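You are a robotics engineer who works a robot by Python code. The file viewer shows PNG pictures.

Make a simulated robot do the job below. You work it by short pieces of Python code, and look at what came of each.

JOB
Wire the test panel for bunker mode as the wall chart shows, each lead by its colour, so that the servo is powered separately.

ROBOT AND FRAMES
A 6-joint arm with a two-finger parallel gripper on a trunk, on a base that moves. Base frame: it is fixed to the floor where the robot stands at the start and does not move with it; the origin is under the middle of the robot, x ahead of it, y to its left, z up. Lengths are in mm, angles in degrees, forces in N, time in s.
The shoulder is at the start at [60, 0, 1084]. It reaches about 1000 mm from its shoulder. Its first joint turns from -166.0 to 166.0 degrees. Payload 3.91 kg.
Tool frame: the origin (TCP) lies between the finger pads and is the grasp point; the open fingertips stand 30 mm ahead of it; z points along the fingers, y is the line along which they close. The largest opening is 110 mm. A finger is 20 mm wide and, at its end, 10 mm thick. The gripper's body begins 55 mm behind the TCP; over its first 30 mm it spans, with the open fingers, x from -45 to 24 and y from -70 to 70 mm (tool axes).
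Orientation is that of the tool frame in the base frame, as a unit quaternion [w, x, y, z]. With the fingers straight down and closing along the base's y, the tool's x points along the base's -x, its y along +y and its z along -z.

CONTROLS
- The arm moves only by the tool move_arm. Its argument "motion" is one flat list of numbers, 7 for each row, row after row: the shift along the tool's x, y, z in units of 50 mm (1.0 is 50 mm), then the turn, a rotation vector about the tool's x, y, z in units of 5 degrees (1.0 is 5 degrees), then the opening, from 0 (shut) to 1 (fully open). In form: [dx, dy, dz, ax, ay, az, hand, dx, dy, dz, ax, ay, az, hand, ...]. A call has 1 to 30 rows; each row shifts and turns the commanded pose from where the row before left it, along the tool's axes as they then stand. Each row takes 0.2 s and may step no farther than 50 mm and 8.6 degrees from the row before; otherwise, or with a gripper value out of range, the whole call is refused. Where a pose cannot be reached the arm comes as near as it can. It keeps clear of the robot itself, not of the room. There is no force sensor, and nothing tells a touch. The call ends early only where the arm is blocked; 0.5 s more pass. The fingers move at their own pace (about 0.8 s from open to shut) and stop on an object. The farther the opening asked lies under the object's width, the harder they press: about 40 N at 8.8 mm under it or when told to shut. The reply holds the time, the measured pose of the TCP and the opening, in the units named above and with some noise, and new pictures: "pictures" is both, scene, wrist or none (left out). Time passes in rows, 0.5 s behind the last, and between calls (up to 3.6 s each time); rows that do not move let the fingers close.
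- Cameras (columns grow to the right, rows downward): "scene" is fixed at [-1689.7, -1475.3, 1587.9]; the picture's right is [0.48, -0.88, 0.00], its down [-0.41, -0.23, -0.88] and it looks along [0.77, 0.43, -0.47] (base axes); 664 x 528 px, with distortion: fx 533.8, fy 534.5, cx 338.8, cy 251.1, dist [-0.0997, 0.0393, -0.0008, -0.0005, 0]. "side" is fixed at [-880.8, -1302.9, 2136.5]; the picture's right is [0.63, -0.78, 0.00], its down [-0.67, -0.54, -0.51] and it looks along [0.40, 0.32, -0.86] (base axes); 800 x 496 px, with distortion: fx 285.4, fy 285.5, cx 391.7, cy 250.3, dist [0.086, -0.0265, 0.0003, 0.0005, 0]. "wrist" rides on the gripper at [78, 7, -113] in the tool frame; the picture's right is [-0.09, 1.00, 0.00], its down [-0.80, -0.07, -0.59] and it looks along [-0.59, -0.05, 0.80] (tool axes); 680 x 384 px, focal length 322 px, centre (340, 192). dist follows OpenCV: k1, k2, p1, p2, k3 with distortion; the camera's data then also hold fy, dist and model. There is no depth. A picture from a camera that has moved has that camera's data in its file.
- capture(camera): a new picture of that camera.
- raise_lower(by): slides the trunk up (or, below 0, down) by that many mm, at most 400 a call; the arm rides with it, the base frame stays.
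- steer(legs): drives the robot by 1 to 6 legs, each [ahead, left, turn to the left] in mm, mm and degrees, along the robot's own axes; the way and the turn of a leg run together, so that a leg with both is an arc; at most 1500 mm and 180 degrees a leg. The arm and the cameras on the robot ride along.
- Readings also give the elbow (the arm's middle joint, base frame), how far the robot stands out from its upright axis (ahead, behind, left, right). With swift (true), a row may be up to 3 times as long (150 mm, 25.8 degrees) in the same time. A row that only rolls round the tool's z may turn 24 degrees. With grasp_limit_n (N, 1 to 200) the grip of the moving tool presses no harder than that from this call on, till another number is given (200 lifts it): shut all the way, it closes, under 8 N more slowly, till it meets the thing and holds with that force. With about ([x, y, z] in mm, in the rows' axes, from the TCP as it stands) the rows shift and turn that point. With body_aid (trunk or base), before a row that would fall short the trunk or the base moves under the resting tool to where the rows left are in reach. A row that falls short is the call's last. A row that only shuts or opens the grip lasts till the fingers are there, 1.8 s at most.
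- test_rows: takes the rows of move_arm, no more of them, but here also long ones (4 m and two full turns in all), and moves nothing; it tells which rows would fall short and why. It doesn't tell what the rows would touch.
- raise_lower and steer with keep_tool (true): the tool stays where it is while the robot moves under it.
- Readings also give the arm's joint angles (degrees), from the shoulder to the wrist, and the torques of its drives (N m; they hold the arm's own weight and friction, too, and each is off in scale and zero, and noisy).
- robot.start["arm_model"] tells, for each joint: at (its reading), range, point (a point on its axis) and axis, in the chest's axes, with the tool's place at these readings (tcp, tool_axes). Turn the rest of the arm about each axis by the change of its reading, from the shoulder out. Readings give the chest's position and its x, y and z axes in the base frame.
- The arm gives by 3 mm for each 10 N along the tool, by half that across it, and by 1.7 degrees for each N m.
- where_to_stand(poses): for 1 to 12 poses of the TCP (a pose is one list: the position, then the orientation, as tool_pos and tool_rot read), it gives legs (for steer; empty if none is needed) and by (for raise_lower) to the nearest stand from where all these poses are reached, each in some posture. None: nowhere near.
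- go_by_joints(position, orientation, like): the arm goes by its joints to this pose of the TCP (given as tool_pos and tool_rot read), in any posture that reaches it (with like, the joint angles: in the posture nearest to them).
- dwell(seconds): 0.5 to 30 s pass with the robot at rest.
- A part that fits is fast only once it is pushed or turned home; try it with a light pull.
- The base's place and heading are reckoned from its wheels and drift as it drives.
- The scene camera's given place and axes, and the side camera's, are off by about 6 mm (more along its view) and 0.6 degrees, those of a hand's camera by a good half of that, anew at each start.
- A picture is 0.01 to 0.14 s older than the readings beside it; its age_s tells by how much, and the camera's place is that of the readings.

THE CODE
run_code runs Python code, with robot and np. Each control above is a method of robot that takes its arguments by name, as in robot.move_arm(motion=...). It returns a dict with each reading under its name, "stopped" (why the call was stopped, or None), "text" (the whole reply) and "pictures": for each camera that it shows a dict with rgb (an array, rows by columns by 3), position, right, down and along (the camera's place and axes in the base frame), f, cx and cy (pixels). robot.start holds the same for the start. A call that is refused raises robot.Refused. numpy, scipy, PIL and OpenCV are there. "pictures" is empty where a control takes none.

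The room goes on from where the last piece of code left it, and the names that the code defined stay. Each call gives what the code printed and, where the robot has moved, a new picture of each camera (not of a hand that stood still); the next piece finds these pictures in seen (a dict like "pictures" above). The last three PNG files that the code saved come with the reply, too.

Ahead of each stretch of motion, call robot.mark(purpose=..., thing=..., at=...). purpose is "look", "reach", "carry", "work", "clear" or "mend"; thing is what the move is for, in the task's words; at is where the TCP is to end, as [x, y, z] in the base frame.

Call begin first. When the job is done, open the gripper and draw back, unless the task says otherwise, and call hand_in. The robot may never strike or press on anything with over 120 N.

Request:
begin()

```text
The code runs in /workdir/runs/start0.
time_s: 0.0
tool_pos: [481.7, 152.1, 1130.5]
tool_rot: [0.0, 0.0, 1.0, 0.001]
opening: 109.9
joint angles: [-28.2, 22.6, 0.0, 86.4, 0.0, 71.0, 28.2]
joint torques: [-0.77, -16.9, 0.85, -7.17, -1.34, -0.14, -0.06]
elbow: [164.5, 55.9, 1501.3]
trunk travel left (down, up): [-499.0, 41.0]
robot x, y, heading: [-3.2, 3.2, 0.1]
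stands out: [531.0, 280.0, 280.0, 280.0]
chest position: [0.8, -0.1, 1084.2]
chest axes: [[1.0, 0.0, -0.0007], [0.0, 1.0, -0.0005], [0.0007, 0.0005, 1.0]]
at 0 s; pictures: scene, wrist, side
```

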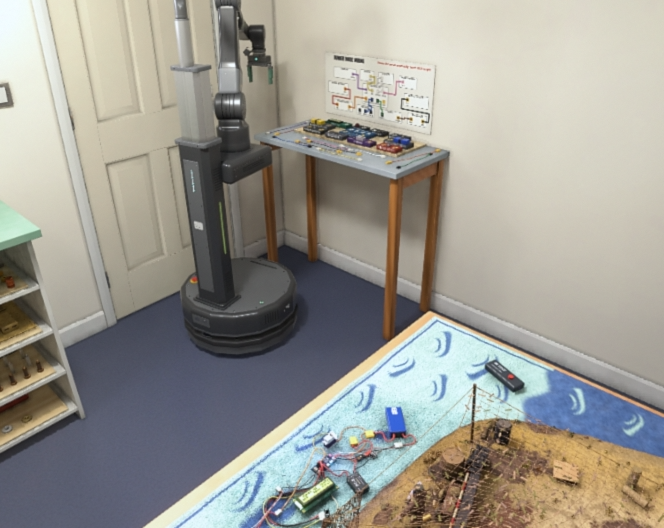

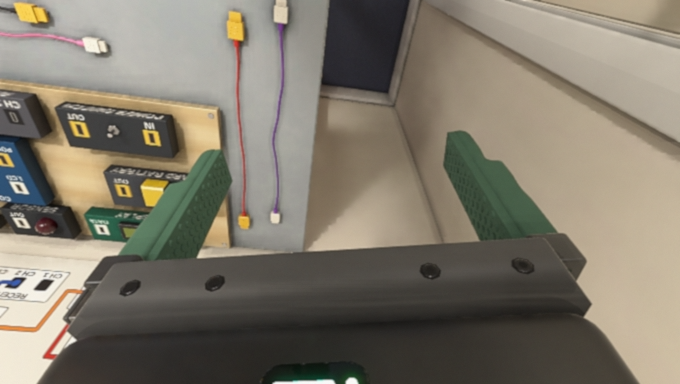

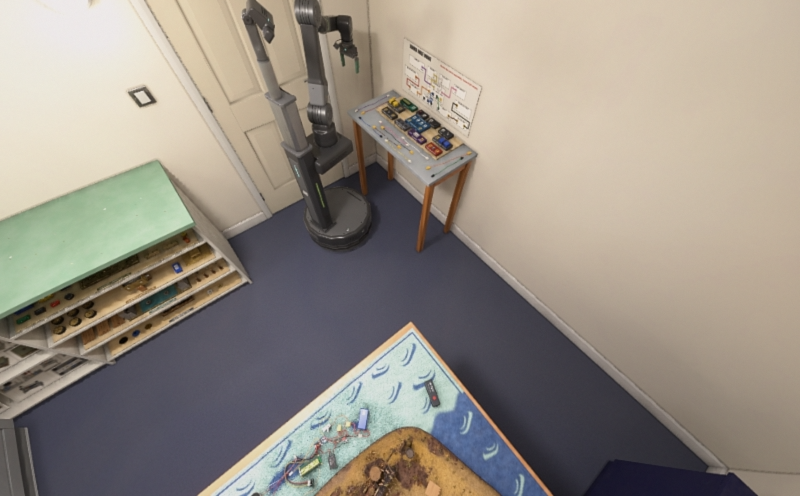

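```python
import json, cv2
from PIL import Image
s=robot.start
for k,v in s.items():
    if k!='pictures': print(k, ':', v)
for k,p in s['pictures'].items():
    print(k,{a:b for a,b in p.items() if a!='rgb'})
def save(img,name,scale=1,crop=None):
    a=img
    if crop is not None:
        x0,y0,x1,y1=crop; a=a[y0:y1,x0:x1]
    if scale!=1: a=cv2.resize(a,None,fx=scale,fy=scale,interpolation=cv2.INTER_CUBIC)
    Image.fromarray(a).save(name)
save(s['pictures']['scene']['rgb'],'a.png',5,(240,30,470,200))
save(s['pictures']['side']['rgb'],'b.png',6,(330,20,500,200))
save(s['pictures']['wrist']['rgb'],'c.png',2)
```

```text
stopped : None
text : time_s: 0.0
tool_pos: [481.7, 152.1, 1130.5]
tool_rot: [0.0, 0.0, 1.0, 0.001]
opening: 109.9
joint angles: [-28.2, 22.6, 0.0, 86.4, 0.0, 71.0, 28.2]
joint torques: [-0.77, -16.9, 0.85, -7.17, -1.34, -0.14, -0.06]
elbow: [164.5, 55.9, 1501.3]
trunk travel left (down, up): [-499.0, 41.0]
robot x, y, heading: [-3.2, 3.2, 0.1]
stands out: [531.0, 280.0, 280.0, 280.0]
chest position: [0.8, -0.1, 1084.2]
chest axes: [[1.0, 0.0, -0.0007], [0.0, 1.0, -0.0005], [0.0007, 0.0005, 1.0]]
time_s : 0.0
tool_pos : [481.7, 152.1, 1130.5]
tool_rot : [0.0, 0.0, 1.0, 0.001]
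opening : 109.9
joint angles : [-28.2, 22.6, 0.0, 86.4, 0.0, 71.0, 28.2]
joint torques : [-0.77, -16.9, 0.85, -7.17, -1.34, -0.14, -0.06]
elbow : [164.5, 55.9, 1501.3]
trunk travel left (down, up) : [-499.0, 41.0]
robot x, y, heading : [-3.2, 3.2, 0.1]
stands out : [531.0, 280.0, 280.0, 280.0]
chest position : [0.8, -0.1, 1084.2]
chest axes : [[1.0, 0.0, -0.0007], [0.0, 1.0, -0.0005], [0.0007, 0.0005, 1.0]]
arm_model : {'at': [-28.19, 22.63, 0.0, 86.42, 0.0, 70.96, 28.18], 'range': [[-164.0, 164.0], [-84.0, 118.0], [0.0, 0.0], [2.0, 152.0], [-164.0, 164.0], [-115.0, 115.0], [-172.0, 172.0]], 'point': [[59.4, -0.5, -179.8], [59.2, -0.6, 0.2], [102.9, 22.8, 119.3], [164.1, 55.5, 416.4], [245.7, 99.3, 331.6], [480.5, 151.3, 252.0], [480.6, 151.3, 182.0]], 'axis': [[0.0007, 0.0005, -1.0], [-0.4723, 0.8814, 0.0001], [0.0, 0.0, 0.0], [-0.4723, 0.8814, 0.0001], [0.8334, 0.4466, -0.3255], [-0.4723, 0.8814, 0.0001], [0.0007, 0.0005, -1.0]], 'slides': [False, False, False, False, False, False, False], 'tcp': [480.7, 151.4, 47.0], 'tool_axes': [[-1.0, -0.0001, -0.0007], [-0.0001, 1.0, 0.0005], [0.0007, 0.0005, -1.0]]}
scene {'position': array([-1689.7, -1475.3,  1587.9]), 'right': array([ 0.4836, -0.8753,  0.    ]), 'down': array([-0.4136, -0.2285, -0.8813]), 'along': array([ 0.7714,  0.4262, -0.4726]), 'f': 533.8, 'cx': 338.8, 'cy': 251.1, 'fy': 534.5, 'dist': array([-0.0997,  0.0393, -0.0008, -0.0005,  0.    ]), 'model': 'radial', 'age_s': 0.037}
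wrist {'position': array([ 404.8,  160.3, 1243.6]), 'right': array([ 0.0879,  0.9961, -0.0015]), 'down': array([ 0.8016, -0.0698,  0.5937]), 'along': array([ 0.5913, -0.0534, -0.8047]), 'f': 321.5, 'cx': 340.0, 'cy': 192.0, 'age_s': 0.026}
side {'position': array([ -880.8, -1302.9,  2136.5]), 'right': array([ 0.6297, -0.7768,  0.    ]), 'down': array([-0.6664, -0.5402, -0.5139]), 'along': array([ 0.3992,  0.3236, -0.8578]), 'f': 285.4, 'cx': 391.7, 'cy': 250.3, 'fy': 285.5, 'dist': array([ 0.086 , -0.0265,  0.0003,  0.0005,  0.    ]), 'model': 'radial', 'age_s': 0.055}
at 0 s; pictures: a.png, b.png, c.png
```

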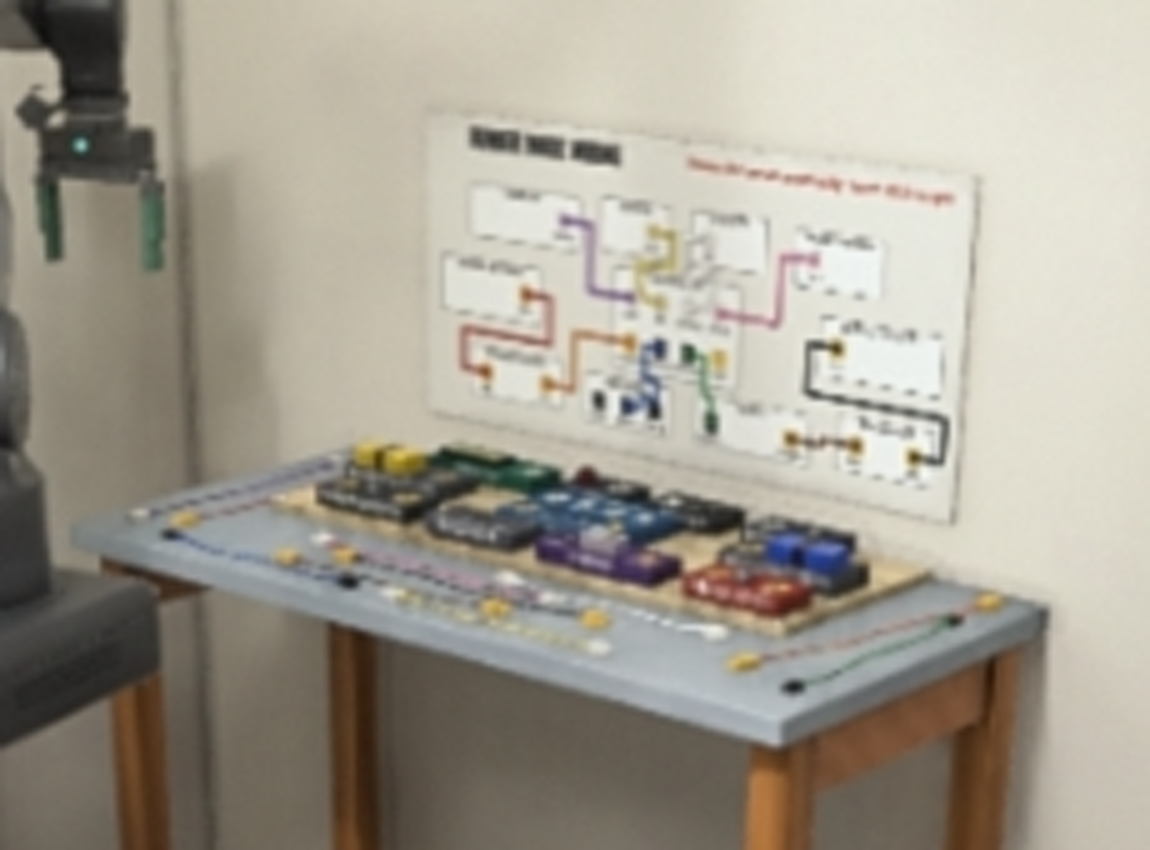

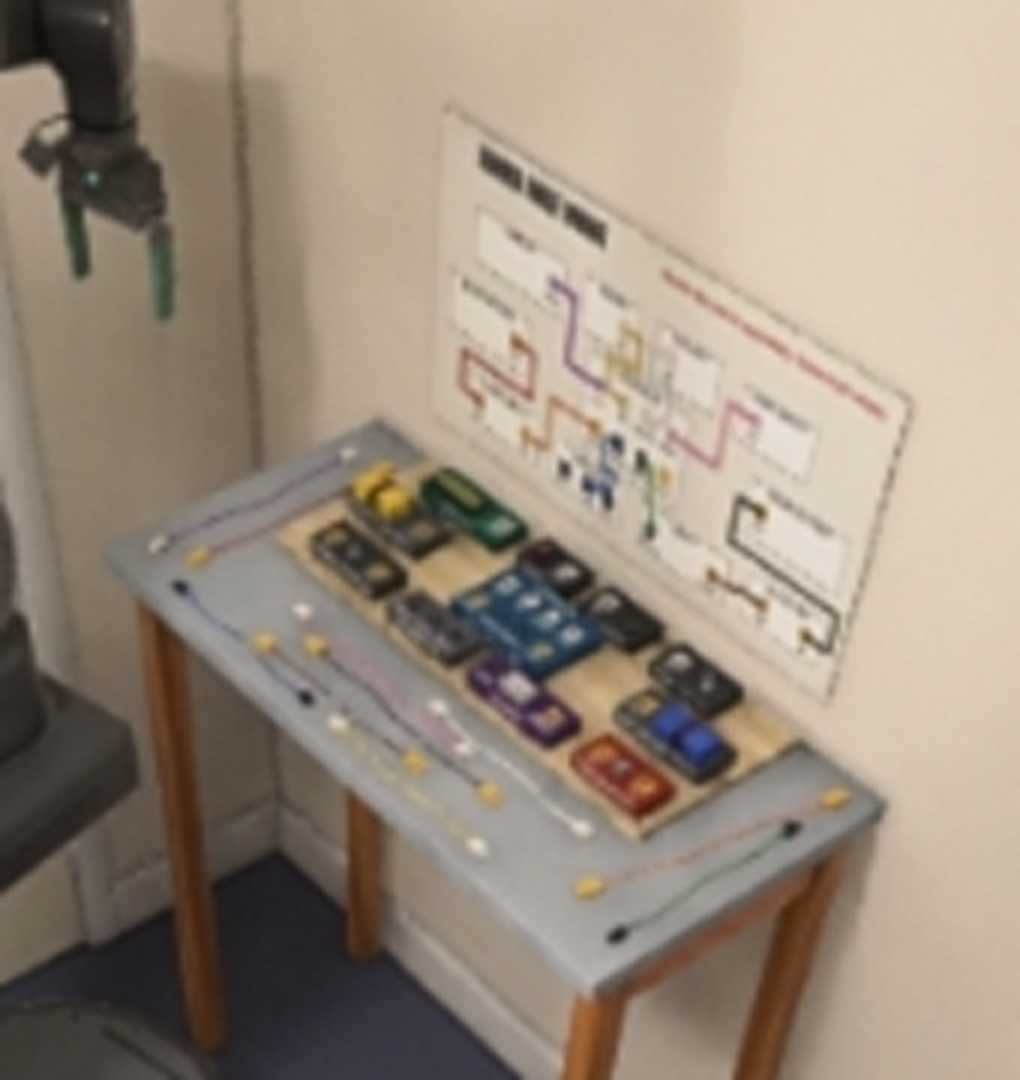

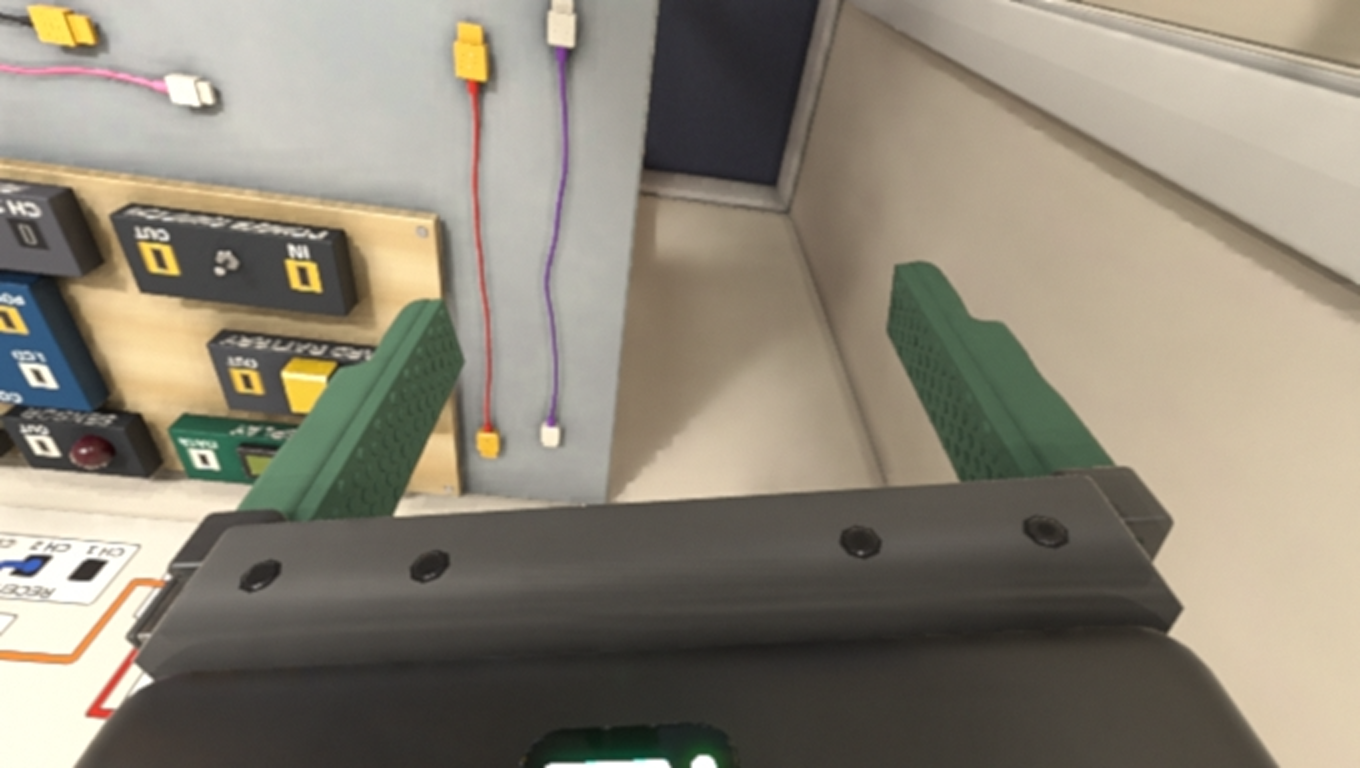

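```python
from scipy.spatial.transform import Rotation as Rot
np.set_printoptions(precision=2,suppress=True,linewidth=160)
def K(p): return np.array([[p['f'],0,p['cx']],[0,p.get('fy',p['f']),p['cy']],[0,0,1.]])
def camR(p): return np.array([p['right'],p['down'],p['along']],float).T
def ray(p,uv):
    d=p.get('dist',None)
    n=cv2.undistortPoints(np.array([[uv]],float),K(p),None if d is None else np.array(d,float))[0,0]
    r=camR(p)@np.array([n[0],n[1],1]); return r/np.linalg.norm(r)
def proj(p,X):
    X=np.atleast_2d(np.array(X,float)); c=(X-p['position'])@camR(p)
    d=p.get('dist',None)
    return cv2.projectPoints(c,np.zeros(3),np.zeros(3),K(p),np.zeros(5) if d is None else np.array(d,float))[0][:,0]
def onz(p,uv,z):
    r=ray(p,uv); return p['position']+r*(z-p['position'][2])/r[2]
def tri(obs):
    A=np.zeros((3,3));b=np.zeros(3)
    for p,uv in obs:
        r=ray(p,uv);M=np.eye(3)-np.outer(r,r);A+=M;b+=M@p['position']
    X=np.linalg.solve(A,b)
    return X,[float(np.linalg.norm(proj(p,X)[0]-uv).round(2)) for p,uv in obs]
P0=s['pictures']
sc=lambda u,v:(240+(u+.5)/5-.5,30+(v+.5)/5-.5)
sd=lambda u,v:(330+(u+.5)/6-.5,20+(v+.5)/6-.5)
wr=lambda u,v:((u+.5)/2-.5,(v+.5)/2-.5)
for n,a,b,c in [('tbl FL',(72,528),(104,550),None),('tbl FR',(780,724),(592,990),None),('tbl BR',(1048,606),(886,803),None),
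 ('chart TL',(428,110),(447,105),None),('chart TR',(978,175),(912,402),None),('chart BR',(954,521),(831,702),None),
 ('red near',(186,519),(200,556),(471,58)),('purple near',(140,514),(160,543),(562,28)),('pink L',(322,539),(302,609),(186,90)),('black L',(345,554),(317,645),(52,24)),
 ('purple far',(342,460),(348,453),(550,435)),('orange near',(744,662),(590,887),None),('orange far',(988,601),(835,798),None),('green near',(793,686),(617,935),None),('board FR',(786,628),(640,834),None)]:
    o=[(P0['scene'],sc(*a)),(P0['side'],sd(*b))]
    if c: o.append((P0['wrist'],wr(*c)))
    print(n,*tri(o))
save(P0['wrist']['rgb'],'c.png',6,(0,0,300,180))
save(P0['scene']['rgb'],'a.png',8,(160,0,300,120))
save(P0['side']['rgb'],'b.png',8,(270,0,400,120))
```

```text
tbl FL [451.04 204.23 822.49] [0.33, 0.23]
tbl FR [ 228.31 -685.94  836.26] [1.23, 0.81]
tbl BR [ 650.31 -775.13  834.52] [1.33, 0.95]
chart TL [ 862.96   12.44 1197.68] [0.83, 0.69]
chart TR [ 680.05 -667.17 1208.95] [1.72, 1.39]
chart BR [ 683.61 -667.62  891.12] [1.66, 1.2]
red near [456.67  51.03 863.68] [3.28, 1.8, 7.71]
purple near [446.51 102.14 863.57] [2.88, 1.67, 8.1]
pink L [ 458.06 -106.35  866.04] [3.37, 1.69, 8.18]
black L [ 421.76 -157.16  866.34] [3.45, 1.54, 9.14]
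purple far [719.89  37.1  865.88] [2.68, 1.86, 4.35]
orange near [ 341.03 -602.54  841.96] [1.08, 0.73]
orange far [ 615.37 -729.41  841.29] [1.59, 1.13]
green near [ 300.59 -665.56  843.44] [1.08, 0.73]
board FR [ 435.69 -600.47  845.4 ] [0.97, 0.67]
at 0 s; pictures: c.png, a.png, b.png
```

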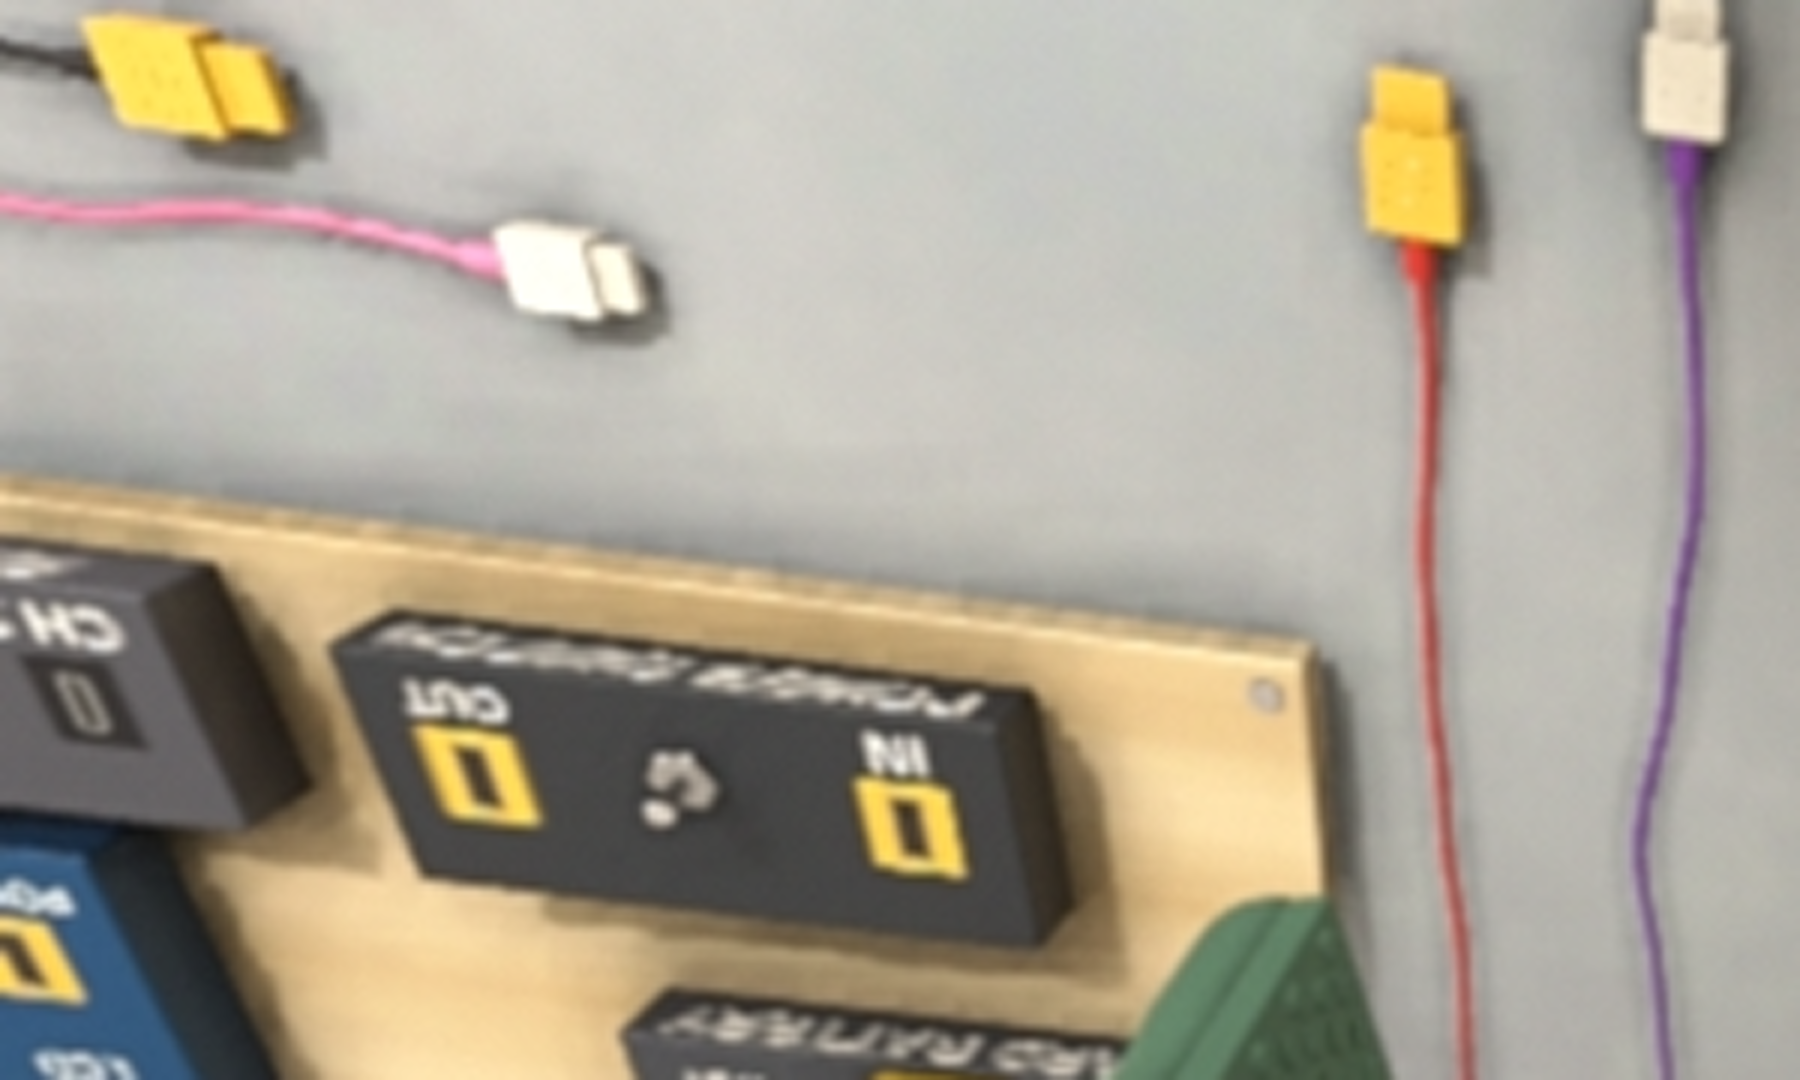

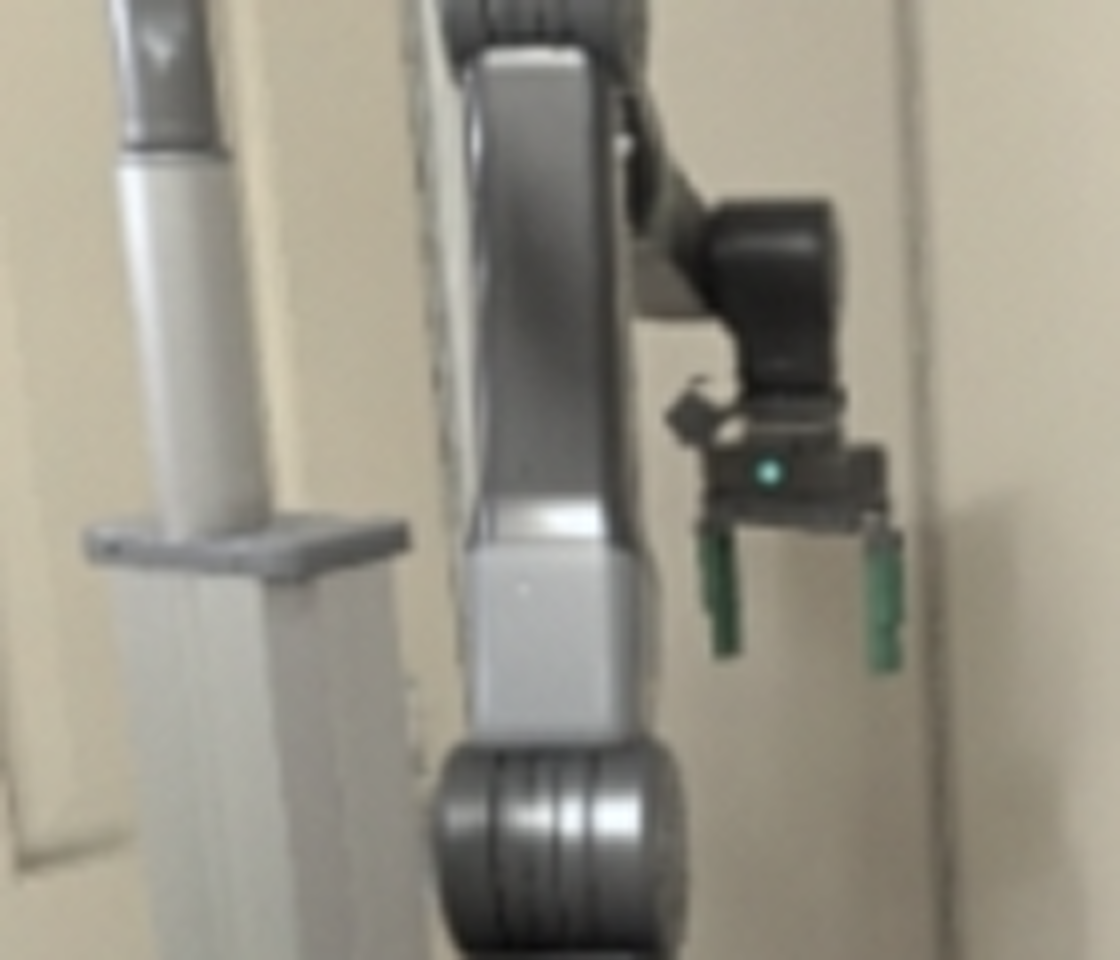

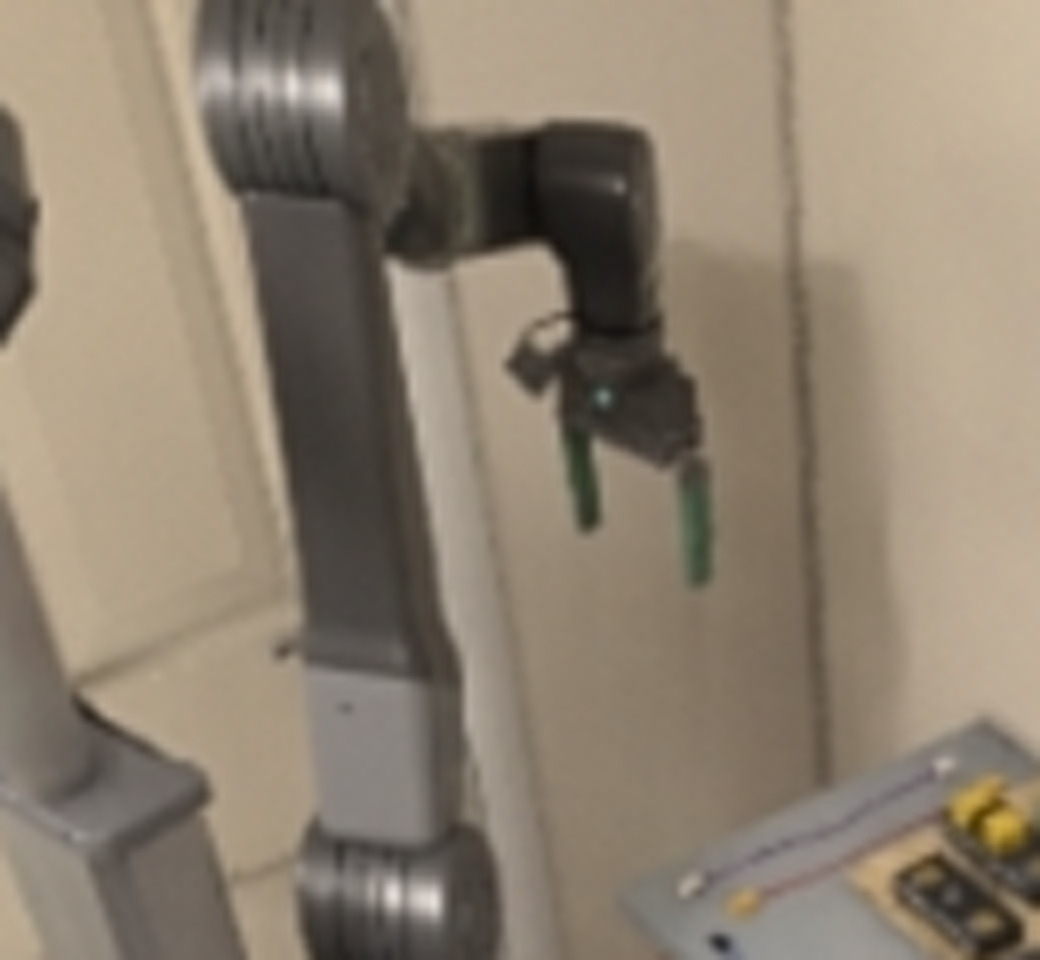

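```python
W0=P0['wrist']
w6=lambda u,v:((u+.5)/6-.5,(v+.5)/6-.5)
for z in (850,860,870):
    a=onz(W0,w6(0,480),z+12);b=onz(W0,w6(1312,645),z+12);c=onz(W0,wr(460,495),z+12)
    e1=onz(W0,wr(657,0),z);e2=onz(W0,wr(606,500),z)
    print(z,a,b,c,np.degrees(np.arctan2(*(b-a)[1::-1])),np.degrees(np.arctan2(*(c-b)[1::-1])),np.linalg.norm(c-b),e1,e2,np.degrees(np.arctan2(*(e2-e1)[1::-1])))
# floor points: table legs
print('leg FR',tri([(P0['scene'],(389,339)),(P0['side'],(420,250))]))
print('leg BR',tri([(P0['scene'],(425,312)),(P0['side'],(447,232))]))
# fingertips
print(tri([(P0['scene'],(160+726/8,660/8)),(P0['side'],(270+589/8,530/8))]),tri([(P0['scene'],(160+886/8,672/8)),(P0['side'],(270+698/8,587/8))]))
print(proj(P0['scene'],[[481.7,207+5,1100.5],[481.7,97-5,1100.5]]),(160+726/8,660/8),(160+886/8,672/8))
print(proj(P0['side'],[[481.7,207+5,1100.5],[481.7,97-5,1100.5]]),(270+589/8,530/8),(270+698/8,587/8))
# finger outline in wrist picture
def q2R(q): return Rot.from_quat([q[1],q[2],q[3],q[0]]).as_matrix()
def R2q(R):
    q=Rot.from_matrix(R).as_quat(); return [float(q[3]),float(q[0]),float(q[1]),float(q[2])]
R0=q2R(s['tool_rot']);p0=np.array(s['tool_pos'])
print('cam in tool',(W0['position']-p0)@R0,R0.T@camR(W0))
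im=cv2.resize(W0['rgb'],None,fx=3,fy=3,interpolation=cv2.INTER_CUBIC).copy()
for sy in(-1,1):
    pts=np.array([[10,sy*55,-40],[10,sy*55,30],[-10,sy*55,30],[-10,sy*55,-40]])
    uv=(proj(W0,p0+pts@R0.T)+.5)*3-.5
    cv2.polylines(im,[uv.round().astype(np.int32)],False,(255,0,0),1)
pts=np.array([[24,-70,-55],[24,70,-55]]);uv=(proj(W0,p0+pts@R0.T)+.5)*3-.5;cv2.polylines(im,[uv.round().astype(np.int32)],False,(255,0,0),1)
save(im,'a.png')
```

```text
850 [ 487.08 -248.86  862.  ] [542.31  -3.38 862.  ] [784.64 -60.88 862.  ] 77.32014589448187 -13.348803552955966 249.05027572772138 [441.71 143.99 850.  ] [813.75  58.02 850.  ] -13.010613593283255
860 [ 484.93 -238.14  872.  ] [538.71   0.91 872.  ] [774.68 -55.09 872.  ] 77.32014589448188 -13.348803552955964 242.52380099691126 [440.77 144.4  860.  ] [803.36  60.62 860.  ] -13.010613593283251
870 [ 482.77 -227.42  882.  ] [535.11   5.2  882.  ] [764.73 -49.29 882.  ] 77.32014589448188 -13.348803552955964 235.9973262661009 [439.83 144.81 870.  ] [792.97  63.22 870.  ] -13.010613593283251
leg FR (array([ 299.24, -667.33,  -53.51]), [0.82, 0.46])
leg BR (array([ 617.03, -741.39,  -59.52]), [1.42, 0.83])
(array([ 539.31,  270.34, 1068.49]), [0.43, 0.34]) (array([ 528.92,  136.44, 1073.88]), [0.52, 0.41])
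[[252.98  79.16]
 [272.73  81.17]] (250.75, 82.5) (270.75, 84.0)
[[343.    67.66]
 [356.62  74.45]] (343.625, 66.25) (357.25, 73.375)
cam in tool [  76.9     8.43 -113.08] [[-0.09 -0.8  -0.59]
 [ 1.   -0.07 -0.06]
 [ 0.   -0.59  0.8 ]]
at 0 s; pictures: none, as the robot has not moved
```

View /workdir/runs/start0/a.png

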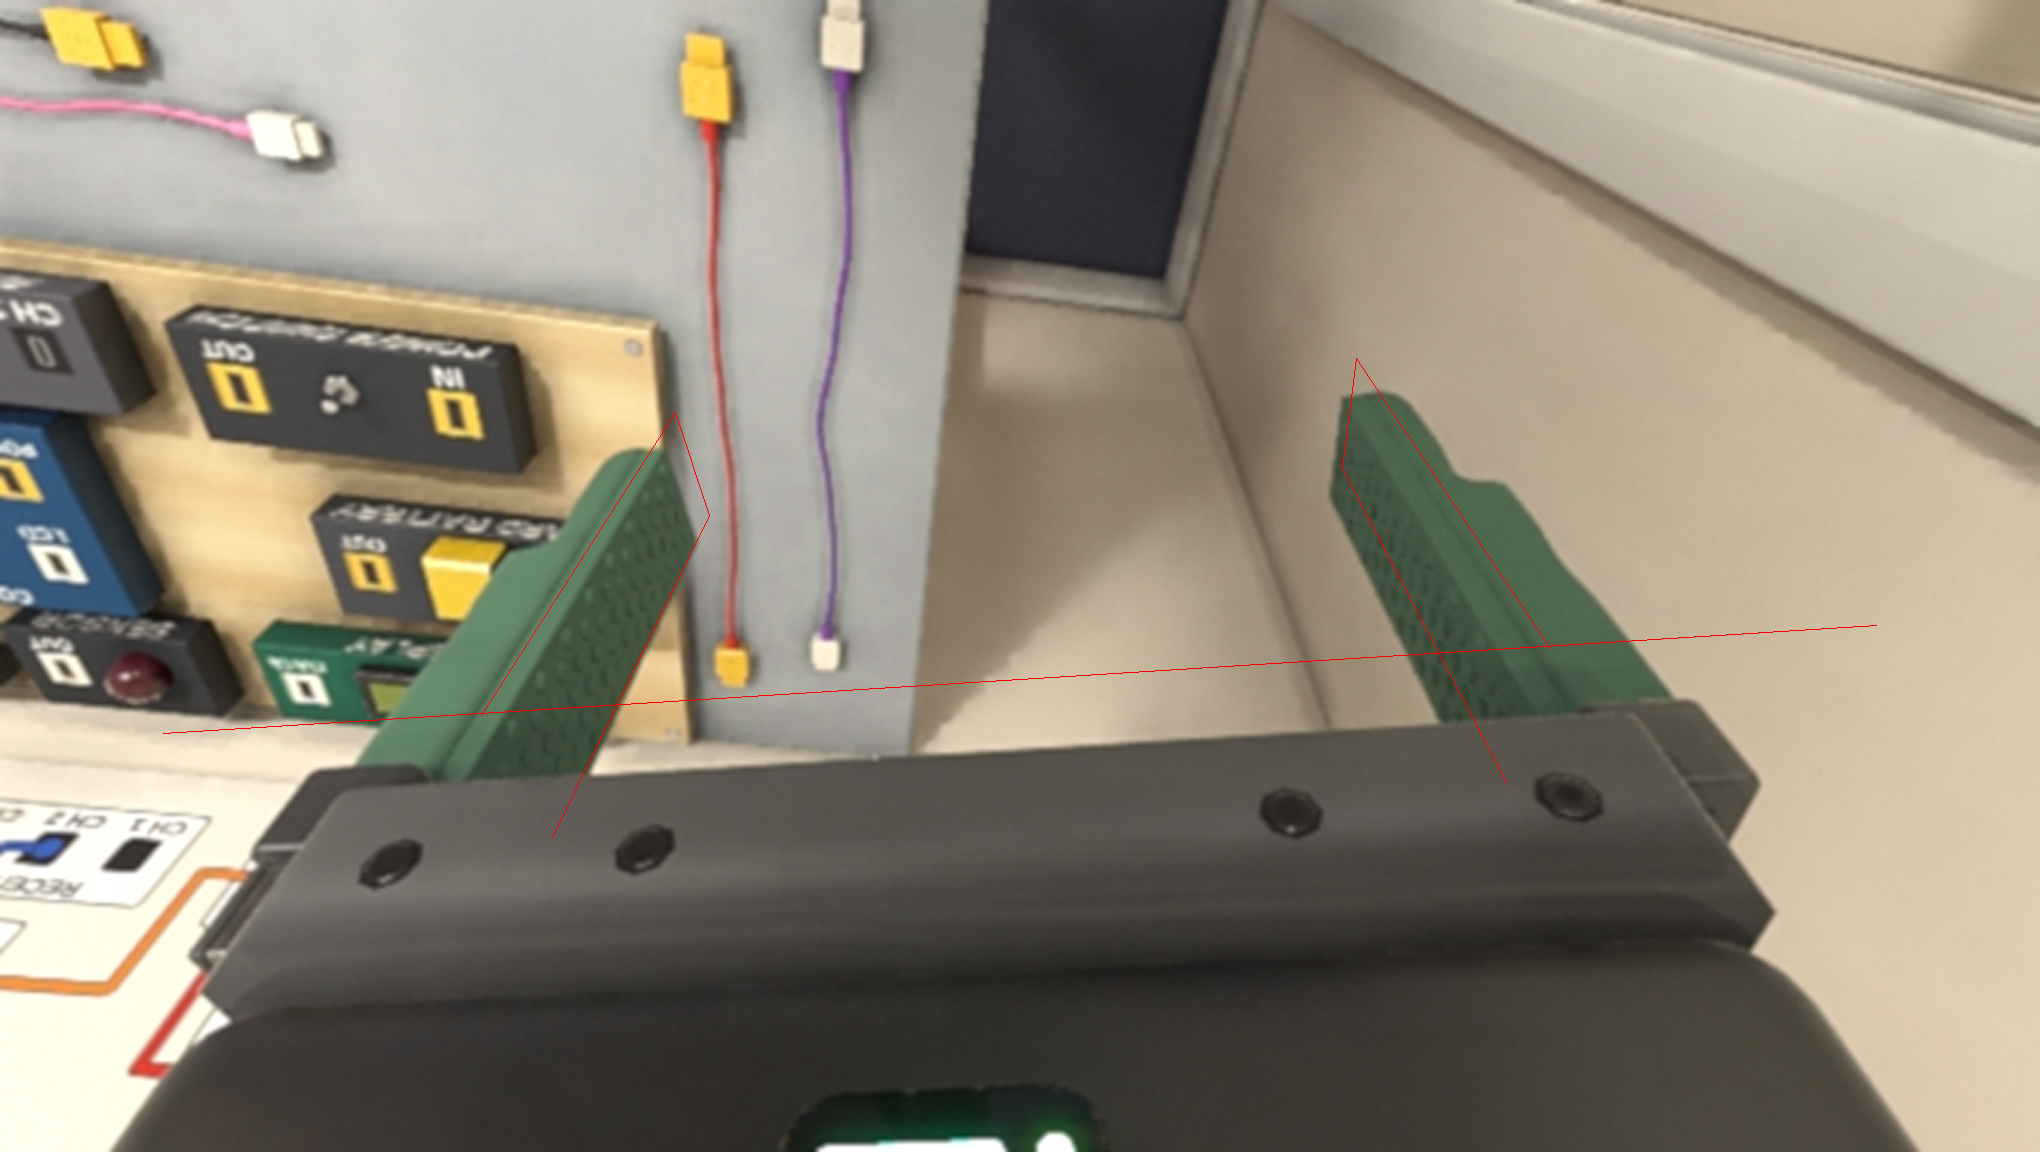

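```python
w3=lambda u,v:((u+.5)/3-.5,(v+.5)/3-.5)
def toolray(p,uv,R,pp): return (p['position']-pp)@R, ray(p,uv)@R
for uv,y in [((665,451),-55),((697,540),-55),((1343,397),55),((1331,497),55)]:
    o,d=toolray(W0,w3(*uv),R0,p0); print(o+d*(y-o[1])/d[1])
AM=s['arm_model'];JI=[0,1,3,4,5,6]
Q0=np.array(AM['at'])[JI];JP=np.array(AM['point'])[JI];JA=np.array(AM['axis'])[JI];JA/=np.linalg.norm(JA,axis=1)[:,None]
JR=np.array(AM['range'])[JI]
def rodr(ax,a):
    x,y,z=ax;Kx=np.array([[0,-z,y],[z,0,-x],[-y,x,0]]);return np.eye(3)+np.sin(a)*Kx+(1-np.cos(a))*Kx@Kx
TA=Rot.from_matrix(np.array(AM['tool_axes']).T).as_matrix();TP=np.array(AM['tcp'])
def fk(q):
    R=np.eye(3);t=np.zeros(3);ps=[];ax=[]
    for i in range(6):
        ps.append(R@JP[i]+t);ax.append(R@JA[i])
        Ri=rodr(JA[i],np.radians(q[i]-Q0[i]));t=t+R@(JP[i]-Ri@JP[i]);R=R@Ri
    return R@TP+t,R@TA,np.array(ps),np.array(ax)
def ik(p,R,q,it=40):
    q=np.array(q,float)
    for k in range(it):
        pp,RR,ps,ax=fk(q)
        e=np.r_[(p-pp)/300,Rot.from_matrix(R@RR.T).as_rotvec()]
        if np.linalg.norm(e)<1e-4: return q,True
        J=np.r_[np.cross(ax,pp-ps).T/300,ax.T]
        d=J.T@np.linalg.solve(J@J.T+1e-4*np.eye(6),e)
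        m=np.abs(d).max(); 
        if m>.4:d*=.4/m
        q+=np.degrees(d)
    return q,False
print(fk([0,0,90,0,0,0])[:3])
print(np.linalg.norm(JP[2]-JP[1]),np.linalg.norm(JP[4]-JP[2]))
# rough map from the side camera, corrected with the wrist picture
ZT=868
for n,b,c in [('red near',(200,556),(471,58)),('purple near',(160,543),(562,28)),('pink L',(302,609),(186,90)),('black L',(317,645),(52,24)),('purple far',(348,453),(550,435))]:
    print(n,onz(P0['side'],sd(*b),ZT+4),onz(W0,wr(*c),ZT+4))
TH=np.radians(-13.1);U=np.array([np.cos(TH),np.sin(TH),0]);V=np.array([-np.sin(TH),np.cos(TH),0]);Z=np.array([0,0,1.])
rough={}
for n,b in dict(red_n=(200,556),pur_n=(160,543),pur_f=(348,453),pink_L=(302,609),pink_R=(463,749),blk_L=(317,645),blk_R=(491,794),brn_L=(266,642),brn_R=(415,762),blu_L=(181,587),blu_R=(306,698),yel_L=(338,720),yel_R=(477,846),wht_L=(438,708),wht_R=(583,828),org_n=(590,887),org_f=(835,798),grn_n=(617,935),grn_f=(792,829),FL=(104,550),FR=(592,990),BR=(886,803),BL=(380,420),bFR=(640,834),bBR=(803,745)).items():
    X=onz(P0['side'],sd(*b),ZT+4);rough[n]=X;print(n,X,(X@U).round(),(X@V).round())
```

```text
[  7.28 -55.    21.97]
[-10.13 -55.    22.33]
[ 1.34 55.   33.95]
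[-18.21  55.    33.94]
(array([573.95, -65.89, 380.67]), array([[ 0.,  0.,  1.],
       [ 0.,  1., -0.],
       [-1.,  0.,  0.]]), array([[  59.4 ,   -0.5 , -179.8 ],
       [  59.2 ,   -0.56,    0.2 ],
       [   8.93,   -0.83,  430.14],
       [ 124.14,   -0.75,  380.19],
       [ 368.95,  -65.85,  380.45],
       [ 438.95,  -65.91,  380.54]]))
432.86679244312563 369.20720469676644
red near [465.01  50.98 872.  ] [457.1   45.19 872.  ]
purple near [452.95 103.71 872.  ] [447.63  95.3  872.  ]
pink L [ 467.52 -104.46  872.  ] [ 458.9  -111.79  872.  ]
black L [ 429.87 -158.56  872.  ] [ 423.1  -162.83  872.  ]
purple far [730.92  43.3  872.  ] [716.89  32.29 872.  ]
red_n [465.01  50.98 872.  ] 441.0 155.0
pur_n [452.95 103.71 872.  ] 418.0 204.0
pur_f [730.92  43.3  872.  ] 702.0 208.0
pink_L [ 467.52 -104.46  872.  ] 479.0 4.0
pink_R [ 397.23 -393.57  872.  ] 476.0 -293.0
blk_L [ 429.87 -158.56  872.  ] 455.0 -57.0
blk_R [ 360.04 -460.07  872.  ] 455.0 -366.0
brn_L [ 397.09 -110.2   872.  ] 412.0 -17.0
brn_R [ 348.21 -365.6   872.  ] 422.0 -277.0
blu_L [408.28  29.99 872.  ] 391.0 122.0
blu_R [ 353.08 -206.83  872.  ] 391.0 -121.0
yel_L [ 347.64 -257.59  872.  ] 397.0 -172.0
yel_R [ 288.18 -496.13  872.  ] 393.0 -418.0
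wht_L [ 432.58 -331.32  872.  ] 496.0 -225.0
wht_R [ 379.33 -567.16  872.  ] 498.0 -466.0
org_n [ 313.39 -623.39  872.  ] 447.0 -536.0
org_f [ 581.16 -750.08  872.  ] 736.0 -599.0
grn_n [ 275.25 -684.1   872.  ] 423.0 -604.0
grn_f [ 513.59 -739.74  872.  ] 668.0 -604.0
FL [400.9  145.56 872.  ] 357.0 233.0
FR [ 198.7  -707.78  872.  ] 354.0 -644.0
BR [ 607.32 -796.18  872.  ] 772.0 -638.0
BL [808.86  55.4  872.  ] 775.0 237.0
bFR [ 409.2  -619.24  872.  ] 539.0 -510.0
bBR [ 630.9  -679.11  872.  ] 768.0 -518.0
at 0 s; pictures: none, as the robot has not moved
```

```python
for n,uv in dict(sw_in=(304,275),sw_out=(160,259),bat=(246,382),disp=(204,459),sens=(40,445),lcd=(38,374),pw=(8,320),ch1=(27,234),bBL=(460,495)).items():
    X=onz(W0,wr(*uv),902 if n!='bBL' else 880);print(n,X,(X@U).round(),(X@V).round())
def grasp_R(n,t,a):
    a=np.radians(a);z=np.cos(a)*n-np.sin(a)*t;x=np.sin(a)*n+np.cos(a)*t
    return np.array([x,np.cross(z,x),z]).T
picks={}
for k,X in rough.items():
    if k[-2:] in('_n','_f','_L','_R'):
        n={'n':-U,'f':U,'L':V,'R':-V}[k[-1]];picks[k]=(X,grasp_R(n,Z,42))
ins={}
for k,(u,v) in dict(sw=(565,60),bat=(650,20),disp=(730,-20),mid=(650,-200),r=(565,-470),rb=(730,-350)).items():
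    for sg in(1,-1): ins[k+'%+d'%sg]=(u*U+v*V+912*Z,grasp_R(-Z,sg*V,42))
def solve_all(p,R,base,head,h):
    Rb=Rot.from_euler('z',head,degrees=True).as_matrix();pl=Rb.T@(p-np.array([base[0],base[1],h]));Rl=Rb.T@R
    out=[]
    for j6 in(-120,0,120):
        q,ok=ik(pl,Rl,[-np.degrees(np.arctan2(pl[1],pl[0]-60)),30,100,0,60,j6])
        q=(q+180)%360-180
        if ok and not any(np.abs(q-o).max()<1 for o in out):out.append(q)
    return out
def margin(q): return np.minimum(q-JR[:,0],JR[:,1]-q)
for u0,h in[(0,1084),(-80,1084),(-80,1000)]:
    print('---',u0,h)
    for k,(X,R) in {**picks,**ins}.items():
        o=solve_all(X-22*R[:,2],R,u0*U-205*V,-13.1,h)
        print(k,[(q.round().astype(int).tolist(),int(margin(q).min())) for q in o])
```

```text
sw_in [557.05 -75.54 902.  ] 560.0 53.0
sw_out [ 539.93 -154.08  902.  ] 561.0 -28.0
bat [ 628.91 -147.49  902.  ] 646.0 -1.0
disp [ 692.58 -211.45  902.  ] 722.0 -49.0
sens [ 669.53 -320.64  902.  ] 725.0 -161.0
lcd [ 610.87 -279.92  902.  ] 658.0 -134.0
pw [ 570.7 -270.6  902. ] 617.0 -134.0
ch1 [ 518.77 -220.2   902.  ] 555.0 -97.0
bBL [766.72 -50.45 880.  ] 758.0 125.0
--- 0 1084
red_n [([-38, 70, 51, 28, 99, 33], 15)]
pur_n [([-43, 71, 48, 31, 99, 37], 16)]
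pur_f [([-41, 69, 70, -88, 29, -61], 49)]
pink_L [([-9, 53, 93, 69, 52, 45], 58)]
pink_R [([-15, 55, 110, -64, 53, -18], 41)]
blk_L [([-1, 52, 98, 66, 54, 39], 54)]
blk_R [([-3, 54, 116, -78, 49, -13], 36)]
brn_L [([-6, 50, 104, 74, 50, 34], 47)]
brn_R [([-19, 54, 119, -65, 51, -10], 33)]
blu_L [([-26, 51, 101, 88, 42, 39], 50)]
blu_R [([-44, 55, 109, -38, 60, -13], 43)]
yel_L [([16, 51, 104, 56, 59, 29], 48)]
yel_R [([9, 53, 126, -98, 48, -2], 26)]
wht_L [([18, 56, 86, 50, 68, 40], 47)]
wht_R [([11, 56, 107, -86, 47, -23], 45)]
org_n [([25, 70, 60, -19, 95, -19], 20)]
org_f [([35, 68, 52, 56, 30, 103], 49)]
grn_n [([32, 72, 56, -23, 95, -25], 19)]
grn_f [([40, 63, 62, 66, 31, 89], 54)]
sw+1 [([-45, 66, 60, -29, 87, 145], 27)]
sw-1 [([-17, 52, 78, 55, 51, -110], 62)]
bat+1 [([-37, 71, 48, -32, 90, 136], 25)]
bat-1 [([-11, 58, 63, 49, 60, -105], 54)]
disp+1 [([-31, 80, 30, -35, 94, 126], 20)]
disp-1 [([-7, 66, 46, 45, 69, -100], 44)]
mid+1 [([-19, 61, 72, -42, 69, 133], 38)]
mid-1 [([9, 60, 61, 43, 74, -118], 41)]
r+1 [([10, 54, 94, -65, 47, 133], 38)]
r-1 [([35, 64, 51, 33, 91, -132], 23)]
rb+1 [([-4, 68, 58, -47, 67, 118], 48)]
rb-1 [([20, 74, 28, 39, 93, -113], 21)]
--- -80 1084
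red_n [([-34, 79, 31, 27, 111, 35], 4)]
pur_n [([-38, 79, 29, 29, 110, 39], 4)]
pur_f [([-38, 75, 53, -71, 29, -83], 42)]
pink_L [([-8, 57, 80, 63, 56, 55], 59)]
pink_R [([-13, 59, 96, -59, 58, -29], 56)]
blk_L [([-1, 56, 85, 61, 58, 49], 56)]
blk_R [([-4, 58, 101, -69, 53, -27], 50)]
brn_L [([-6, 53, 92, 66, 54, 45], 60)]
brn_R [([-16, 57, 105, -60, 56, -22], 47)]
blu_L [([-23, 54, 90, 76, 45, 52], 62)]
blu_R [([-37, 58, 98, -41, 65, -21], 49)]
yel_L [([13, 54, 92, 54, 63, 39], 52)]
yel_R [([5, 55, 112, -84, 48, -17], 39)]
wht_L [([15, 60, 72, 49, 72, 48], 42)]
wht_R [([8, 61, 92, -74, 50, -36], 57)]
org_n [([22, 78, 40, -17, 107, -21], 8)]
org_f [([30, 75, 36, 43, 33, 121], 33)]
grn_n [([28, 81, 35, -22, 107, -26], 7)]
grn_f [([34, 69, 49, 54, 31, 106], 46)]
sw+1 [([-40, 74, 42, -31, 94, 136], 21)]
sw-1 [([-15, 58, 63, 50, 58, -102], 57)]
bat+1 [([-33, 84, 20, -35, 100, 125], 14)]
bat-1 [([-10, 66, 45, 45, 68, -98], 43)]
disp+1 []
disp-1 [([-6, 77, 21, 43, 79, -91], 19)]
mid+1 [([-17, 70, 52, -41, 77, 124], 38)]
mid-1 [([8, 68, 42, 42, 80, -110], 34)]
r+1 [([7, 60, 77, -56, 53, 122], 49)]
r-1 [([31, 72, 34, 35, 97, -124], 17)]
rb+1 [([-4, 80, 31, -43, 78, 107], 28)]
rb-1 []
--- -80 1000
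red_n [([-34, 72, 32, 28, 117, 38], -1)]
pur_n [([-38, 72, 29, 31, 116, 42], 0)]
pur_f [([-39, 68, 53, -60, 33, -95], 49)]
pink_L [([-9, 47, 81, 58, 60, 64], 55)]
pink_R [([-14, 49, 96, -54, 63, -38], 51)]
blk_L [([-2, 45, 86, 57, 63, 58], 52)]
blk_R [([-5, 47, 102, -62, 57, -38], 50)]
brn_L [([-7, 42, 93, 61, 58, 57], 57)]
brn_R [([-17, 46, 105, -54, 62, -32], 47)]
blu_L [([-24, 43, 91, 68, 47, 65], 61)]
blu_R [([-38, 48, 98, -38, 73, -28], 42)]
yel_L [([13, 43, 93, 51, 69, 48], 46)]
yel_R [([3, 43, 113, -73, 51, -32], 39)]
wht_L [([15, 52, 73, 47, 78, 55], 37)]
wht_R [([7, 51, 92, -66, 54, -47], 59)]
org_n [([23, 71, 41, -18, 113, -23], 2)]
org_f [([30, 68, 37, 38, 37, 128], 34)]
grn_n [([28, 74, 36, -23, 113, -29], 2)]
grn_f [([34, 62, 50, 46, 35, 115], 47)]
sw+1 [([-40, 68, 40, -31, 100, 132], 14)]
sw-1 [([-15, 51, 62, 46, 63, -95], 51)]
bat+1 [([-33, 79, 18, -36, 106, 120], 8)]
bat-1 [([-10, 60, 44, 44, 73, -92], 42)]
disp+1 []
disp-1 [([-6, 72, 20, 42, 85, -86], 17)]
mid+1 [([-17, 64, 51, -40, 83, 119], 32)]
mid-1 [([8, 61, 41, 42, 86, -104], 28)]
r+1 [([7, 53, 75, -51, 59, 114], 56)]
r-1 [([31, 66, 32, 36, 104, -119], 11)]
rb+1 [([-4, 74, 29, -42, 83, 102], 26)]
rb-1 []
at 0 s; pictures: none, as the robot has not moved
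```

```python
LOG=[]   # wrist pictures with the tool pose
def pose_of(r): return np.array(r['tool_pos'],float),q2R(r['tool_rot'])
r=robot.capture(camera='wrist');print(r['text'])
rs=[robot.capture(camera='wrist') for i in range(6)]
for r in rs: print(r.get('tool_pos'),r.get('tool_rot'),r.get('joint angles'),r['pictures']['wrist']['position'],r['pictures']['wrist']['along']*100)
W0avg=np.mean([r['pictures']['wrist']['rgb'] for r in rs],0).astype(np.uint8)
d=40*U-205*V
leg=Rot.from_euler('z',6.55,degrees=True).apply(d)*1.002
at=d+Rot.from_euler('z',-13.1,degrees=True).apply(p0)
robot.mark(purpose='reach',thing='test panel',at=at.round().tolist())
r=robot.steer(legs=[[float(leg[0]),float(leg[1]),-13.1]]);print(r['text'])
```

```text
taken
None None None [ 404.8  160.3 1243.6] [ 59.13  -5.34 -80.47]
None None None [ 404.8  160.3 1243.6] [ 59.13  -5.34 -80.47]
None None None [ 404.8  160.3 1243.6] [ 59.13  -5.34 -80.47]
None None None [ 404.8  160.3 1243.6] [ 59.13  -5.34 -80.47]
None None None [ 404.8  160.3 1243.6] [ 59.13  -5.34 -80.47]
None None None [ 404.8  160.3 1243.6] [ 59.13  -5.34 -80.47]
time_s: 1.7
tool_pos: [496.5, -166.8, 1129.8]
tool_rot: [-0.001, 0.115, 0.993, 0.0]
opening: 109.9
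joint angles: [-28.2, 22.7, 0.0, 86.4, 0.0, 71.0, 28.2]
joint torques: [0.13, -18.24, 0.67, -6.89, -1.41, -0.06, 0.02]
elbow: [166.4, -190.4, 1499.9]
trunk travel left (down, up): [-499.0, 41.0]
robot x, y, heading: [-7.2, -205.5, -13.4]
stands out: [531.0, 280.0, 280.0, 280.0]
chest position: [-7.3, -203.2, 1084.2]
chest axes: [[0.9731, -0.2304, -0.0007], [0.2304, 0.9731, -0.0013], [0.001, 0.0011, 1.0]]
at 2 s; pictures: scene, wrist, side
```

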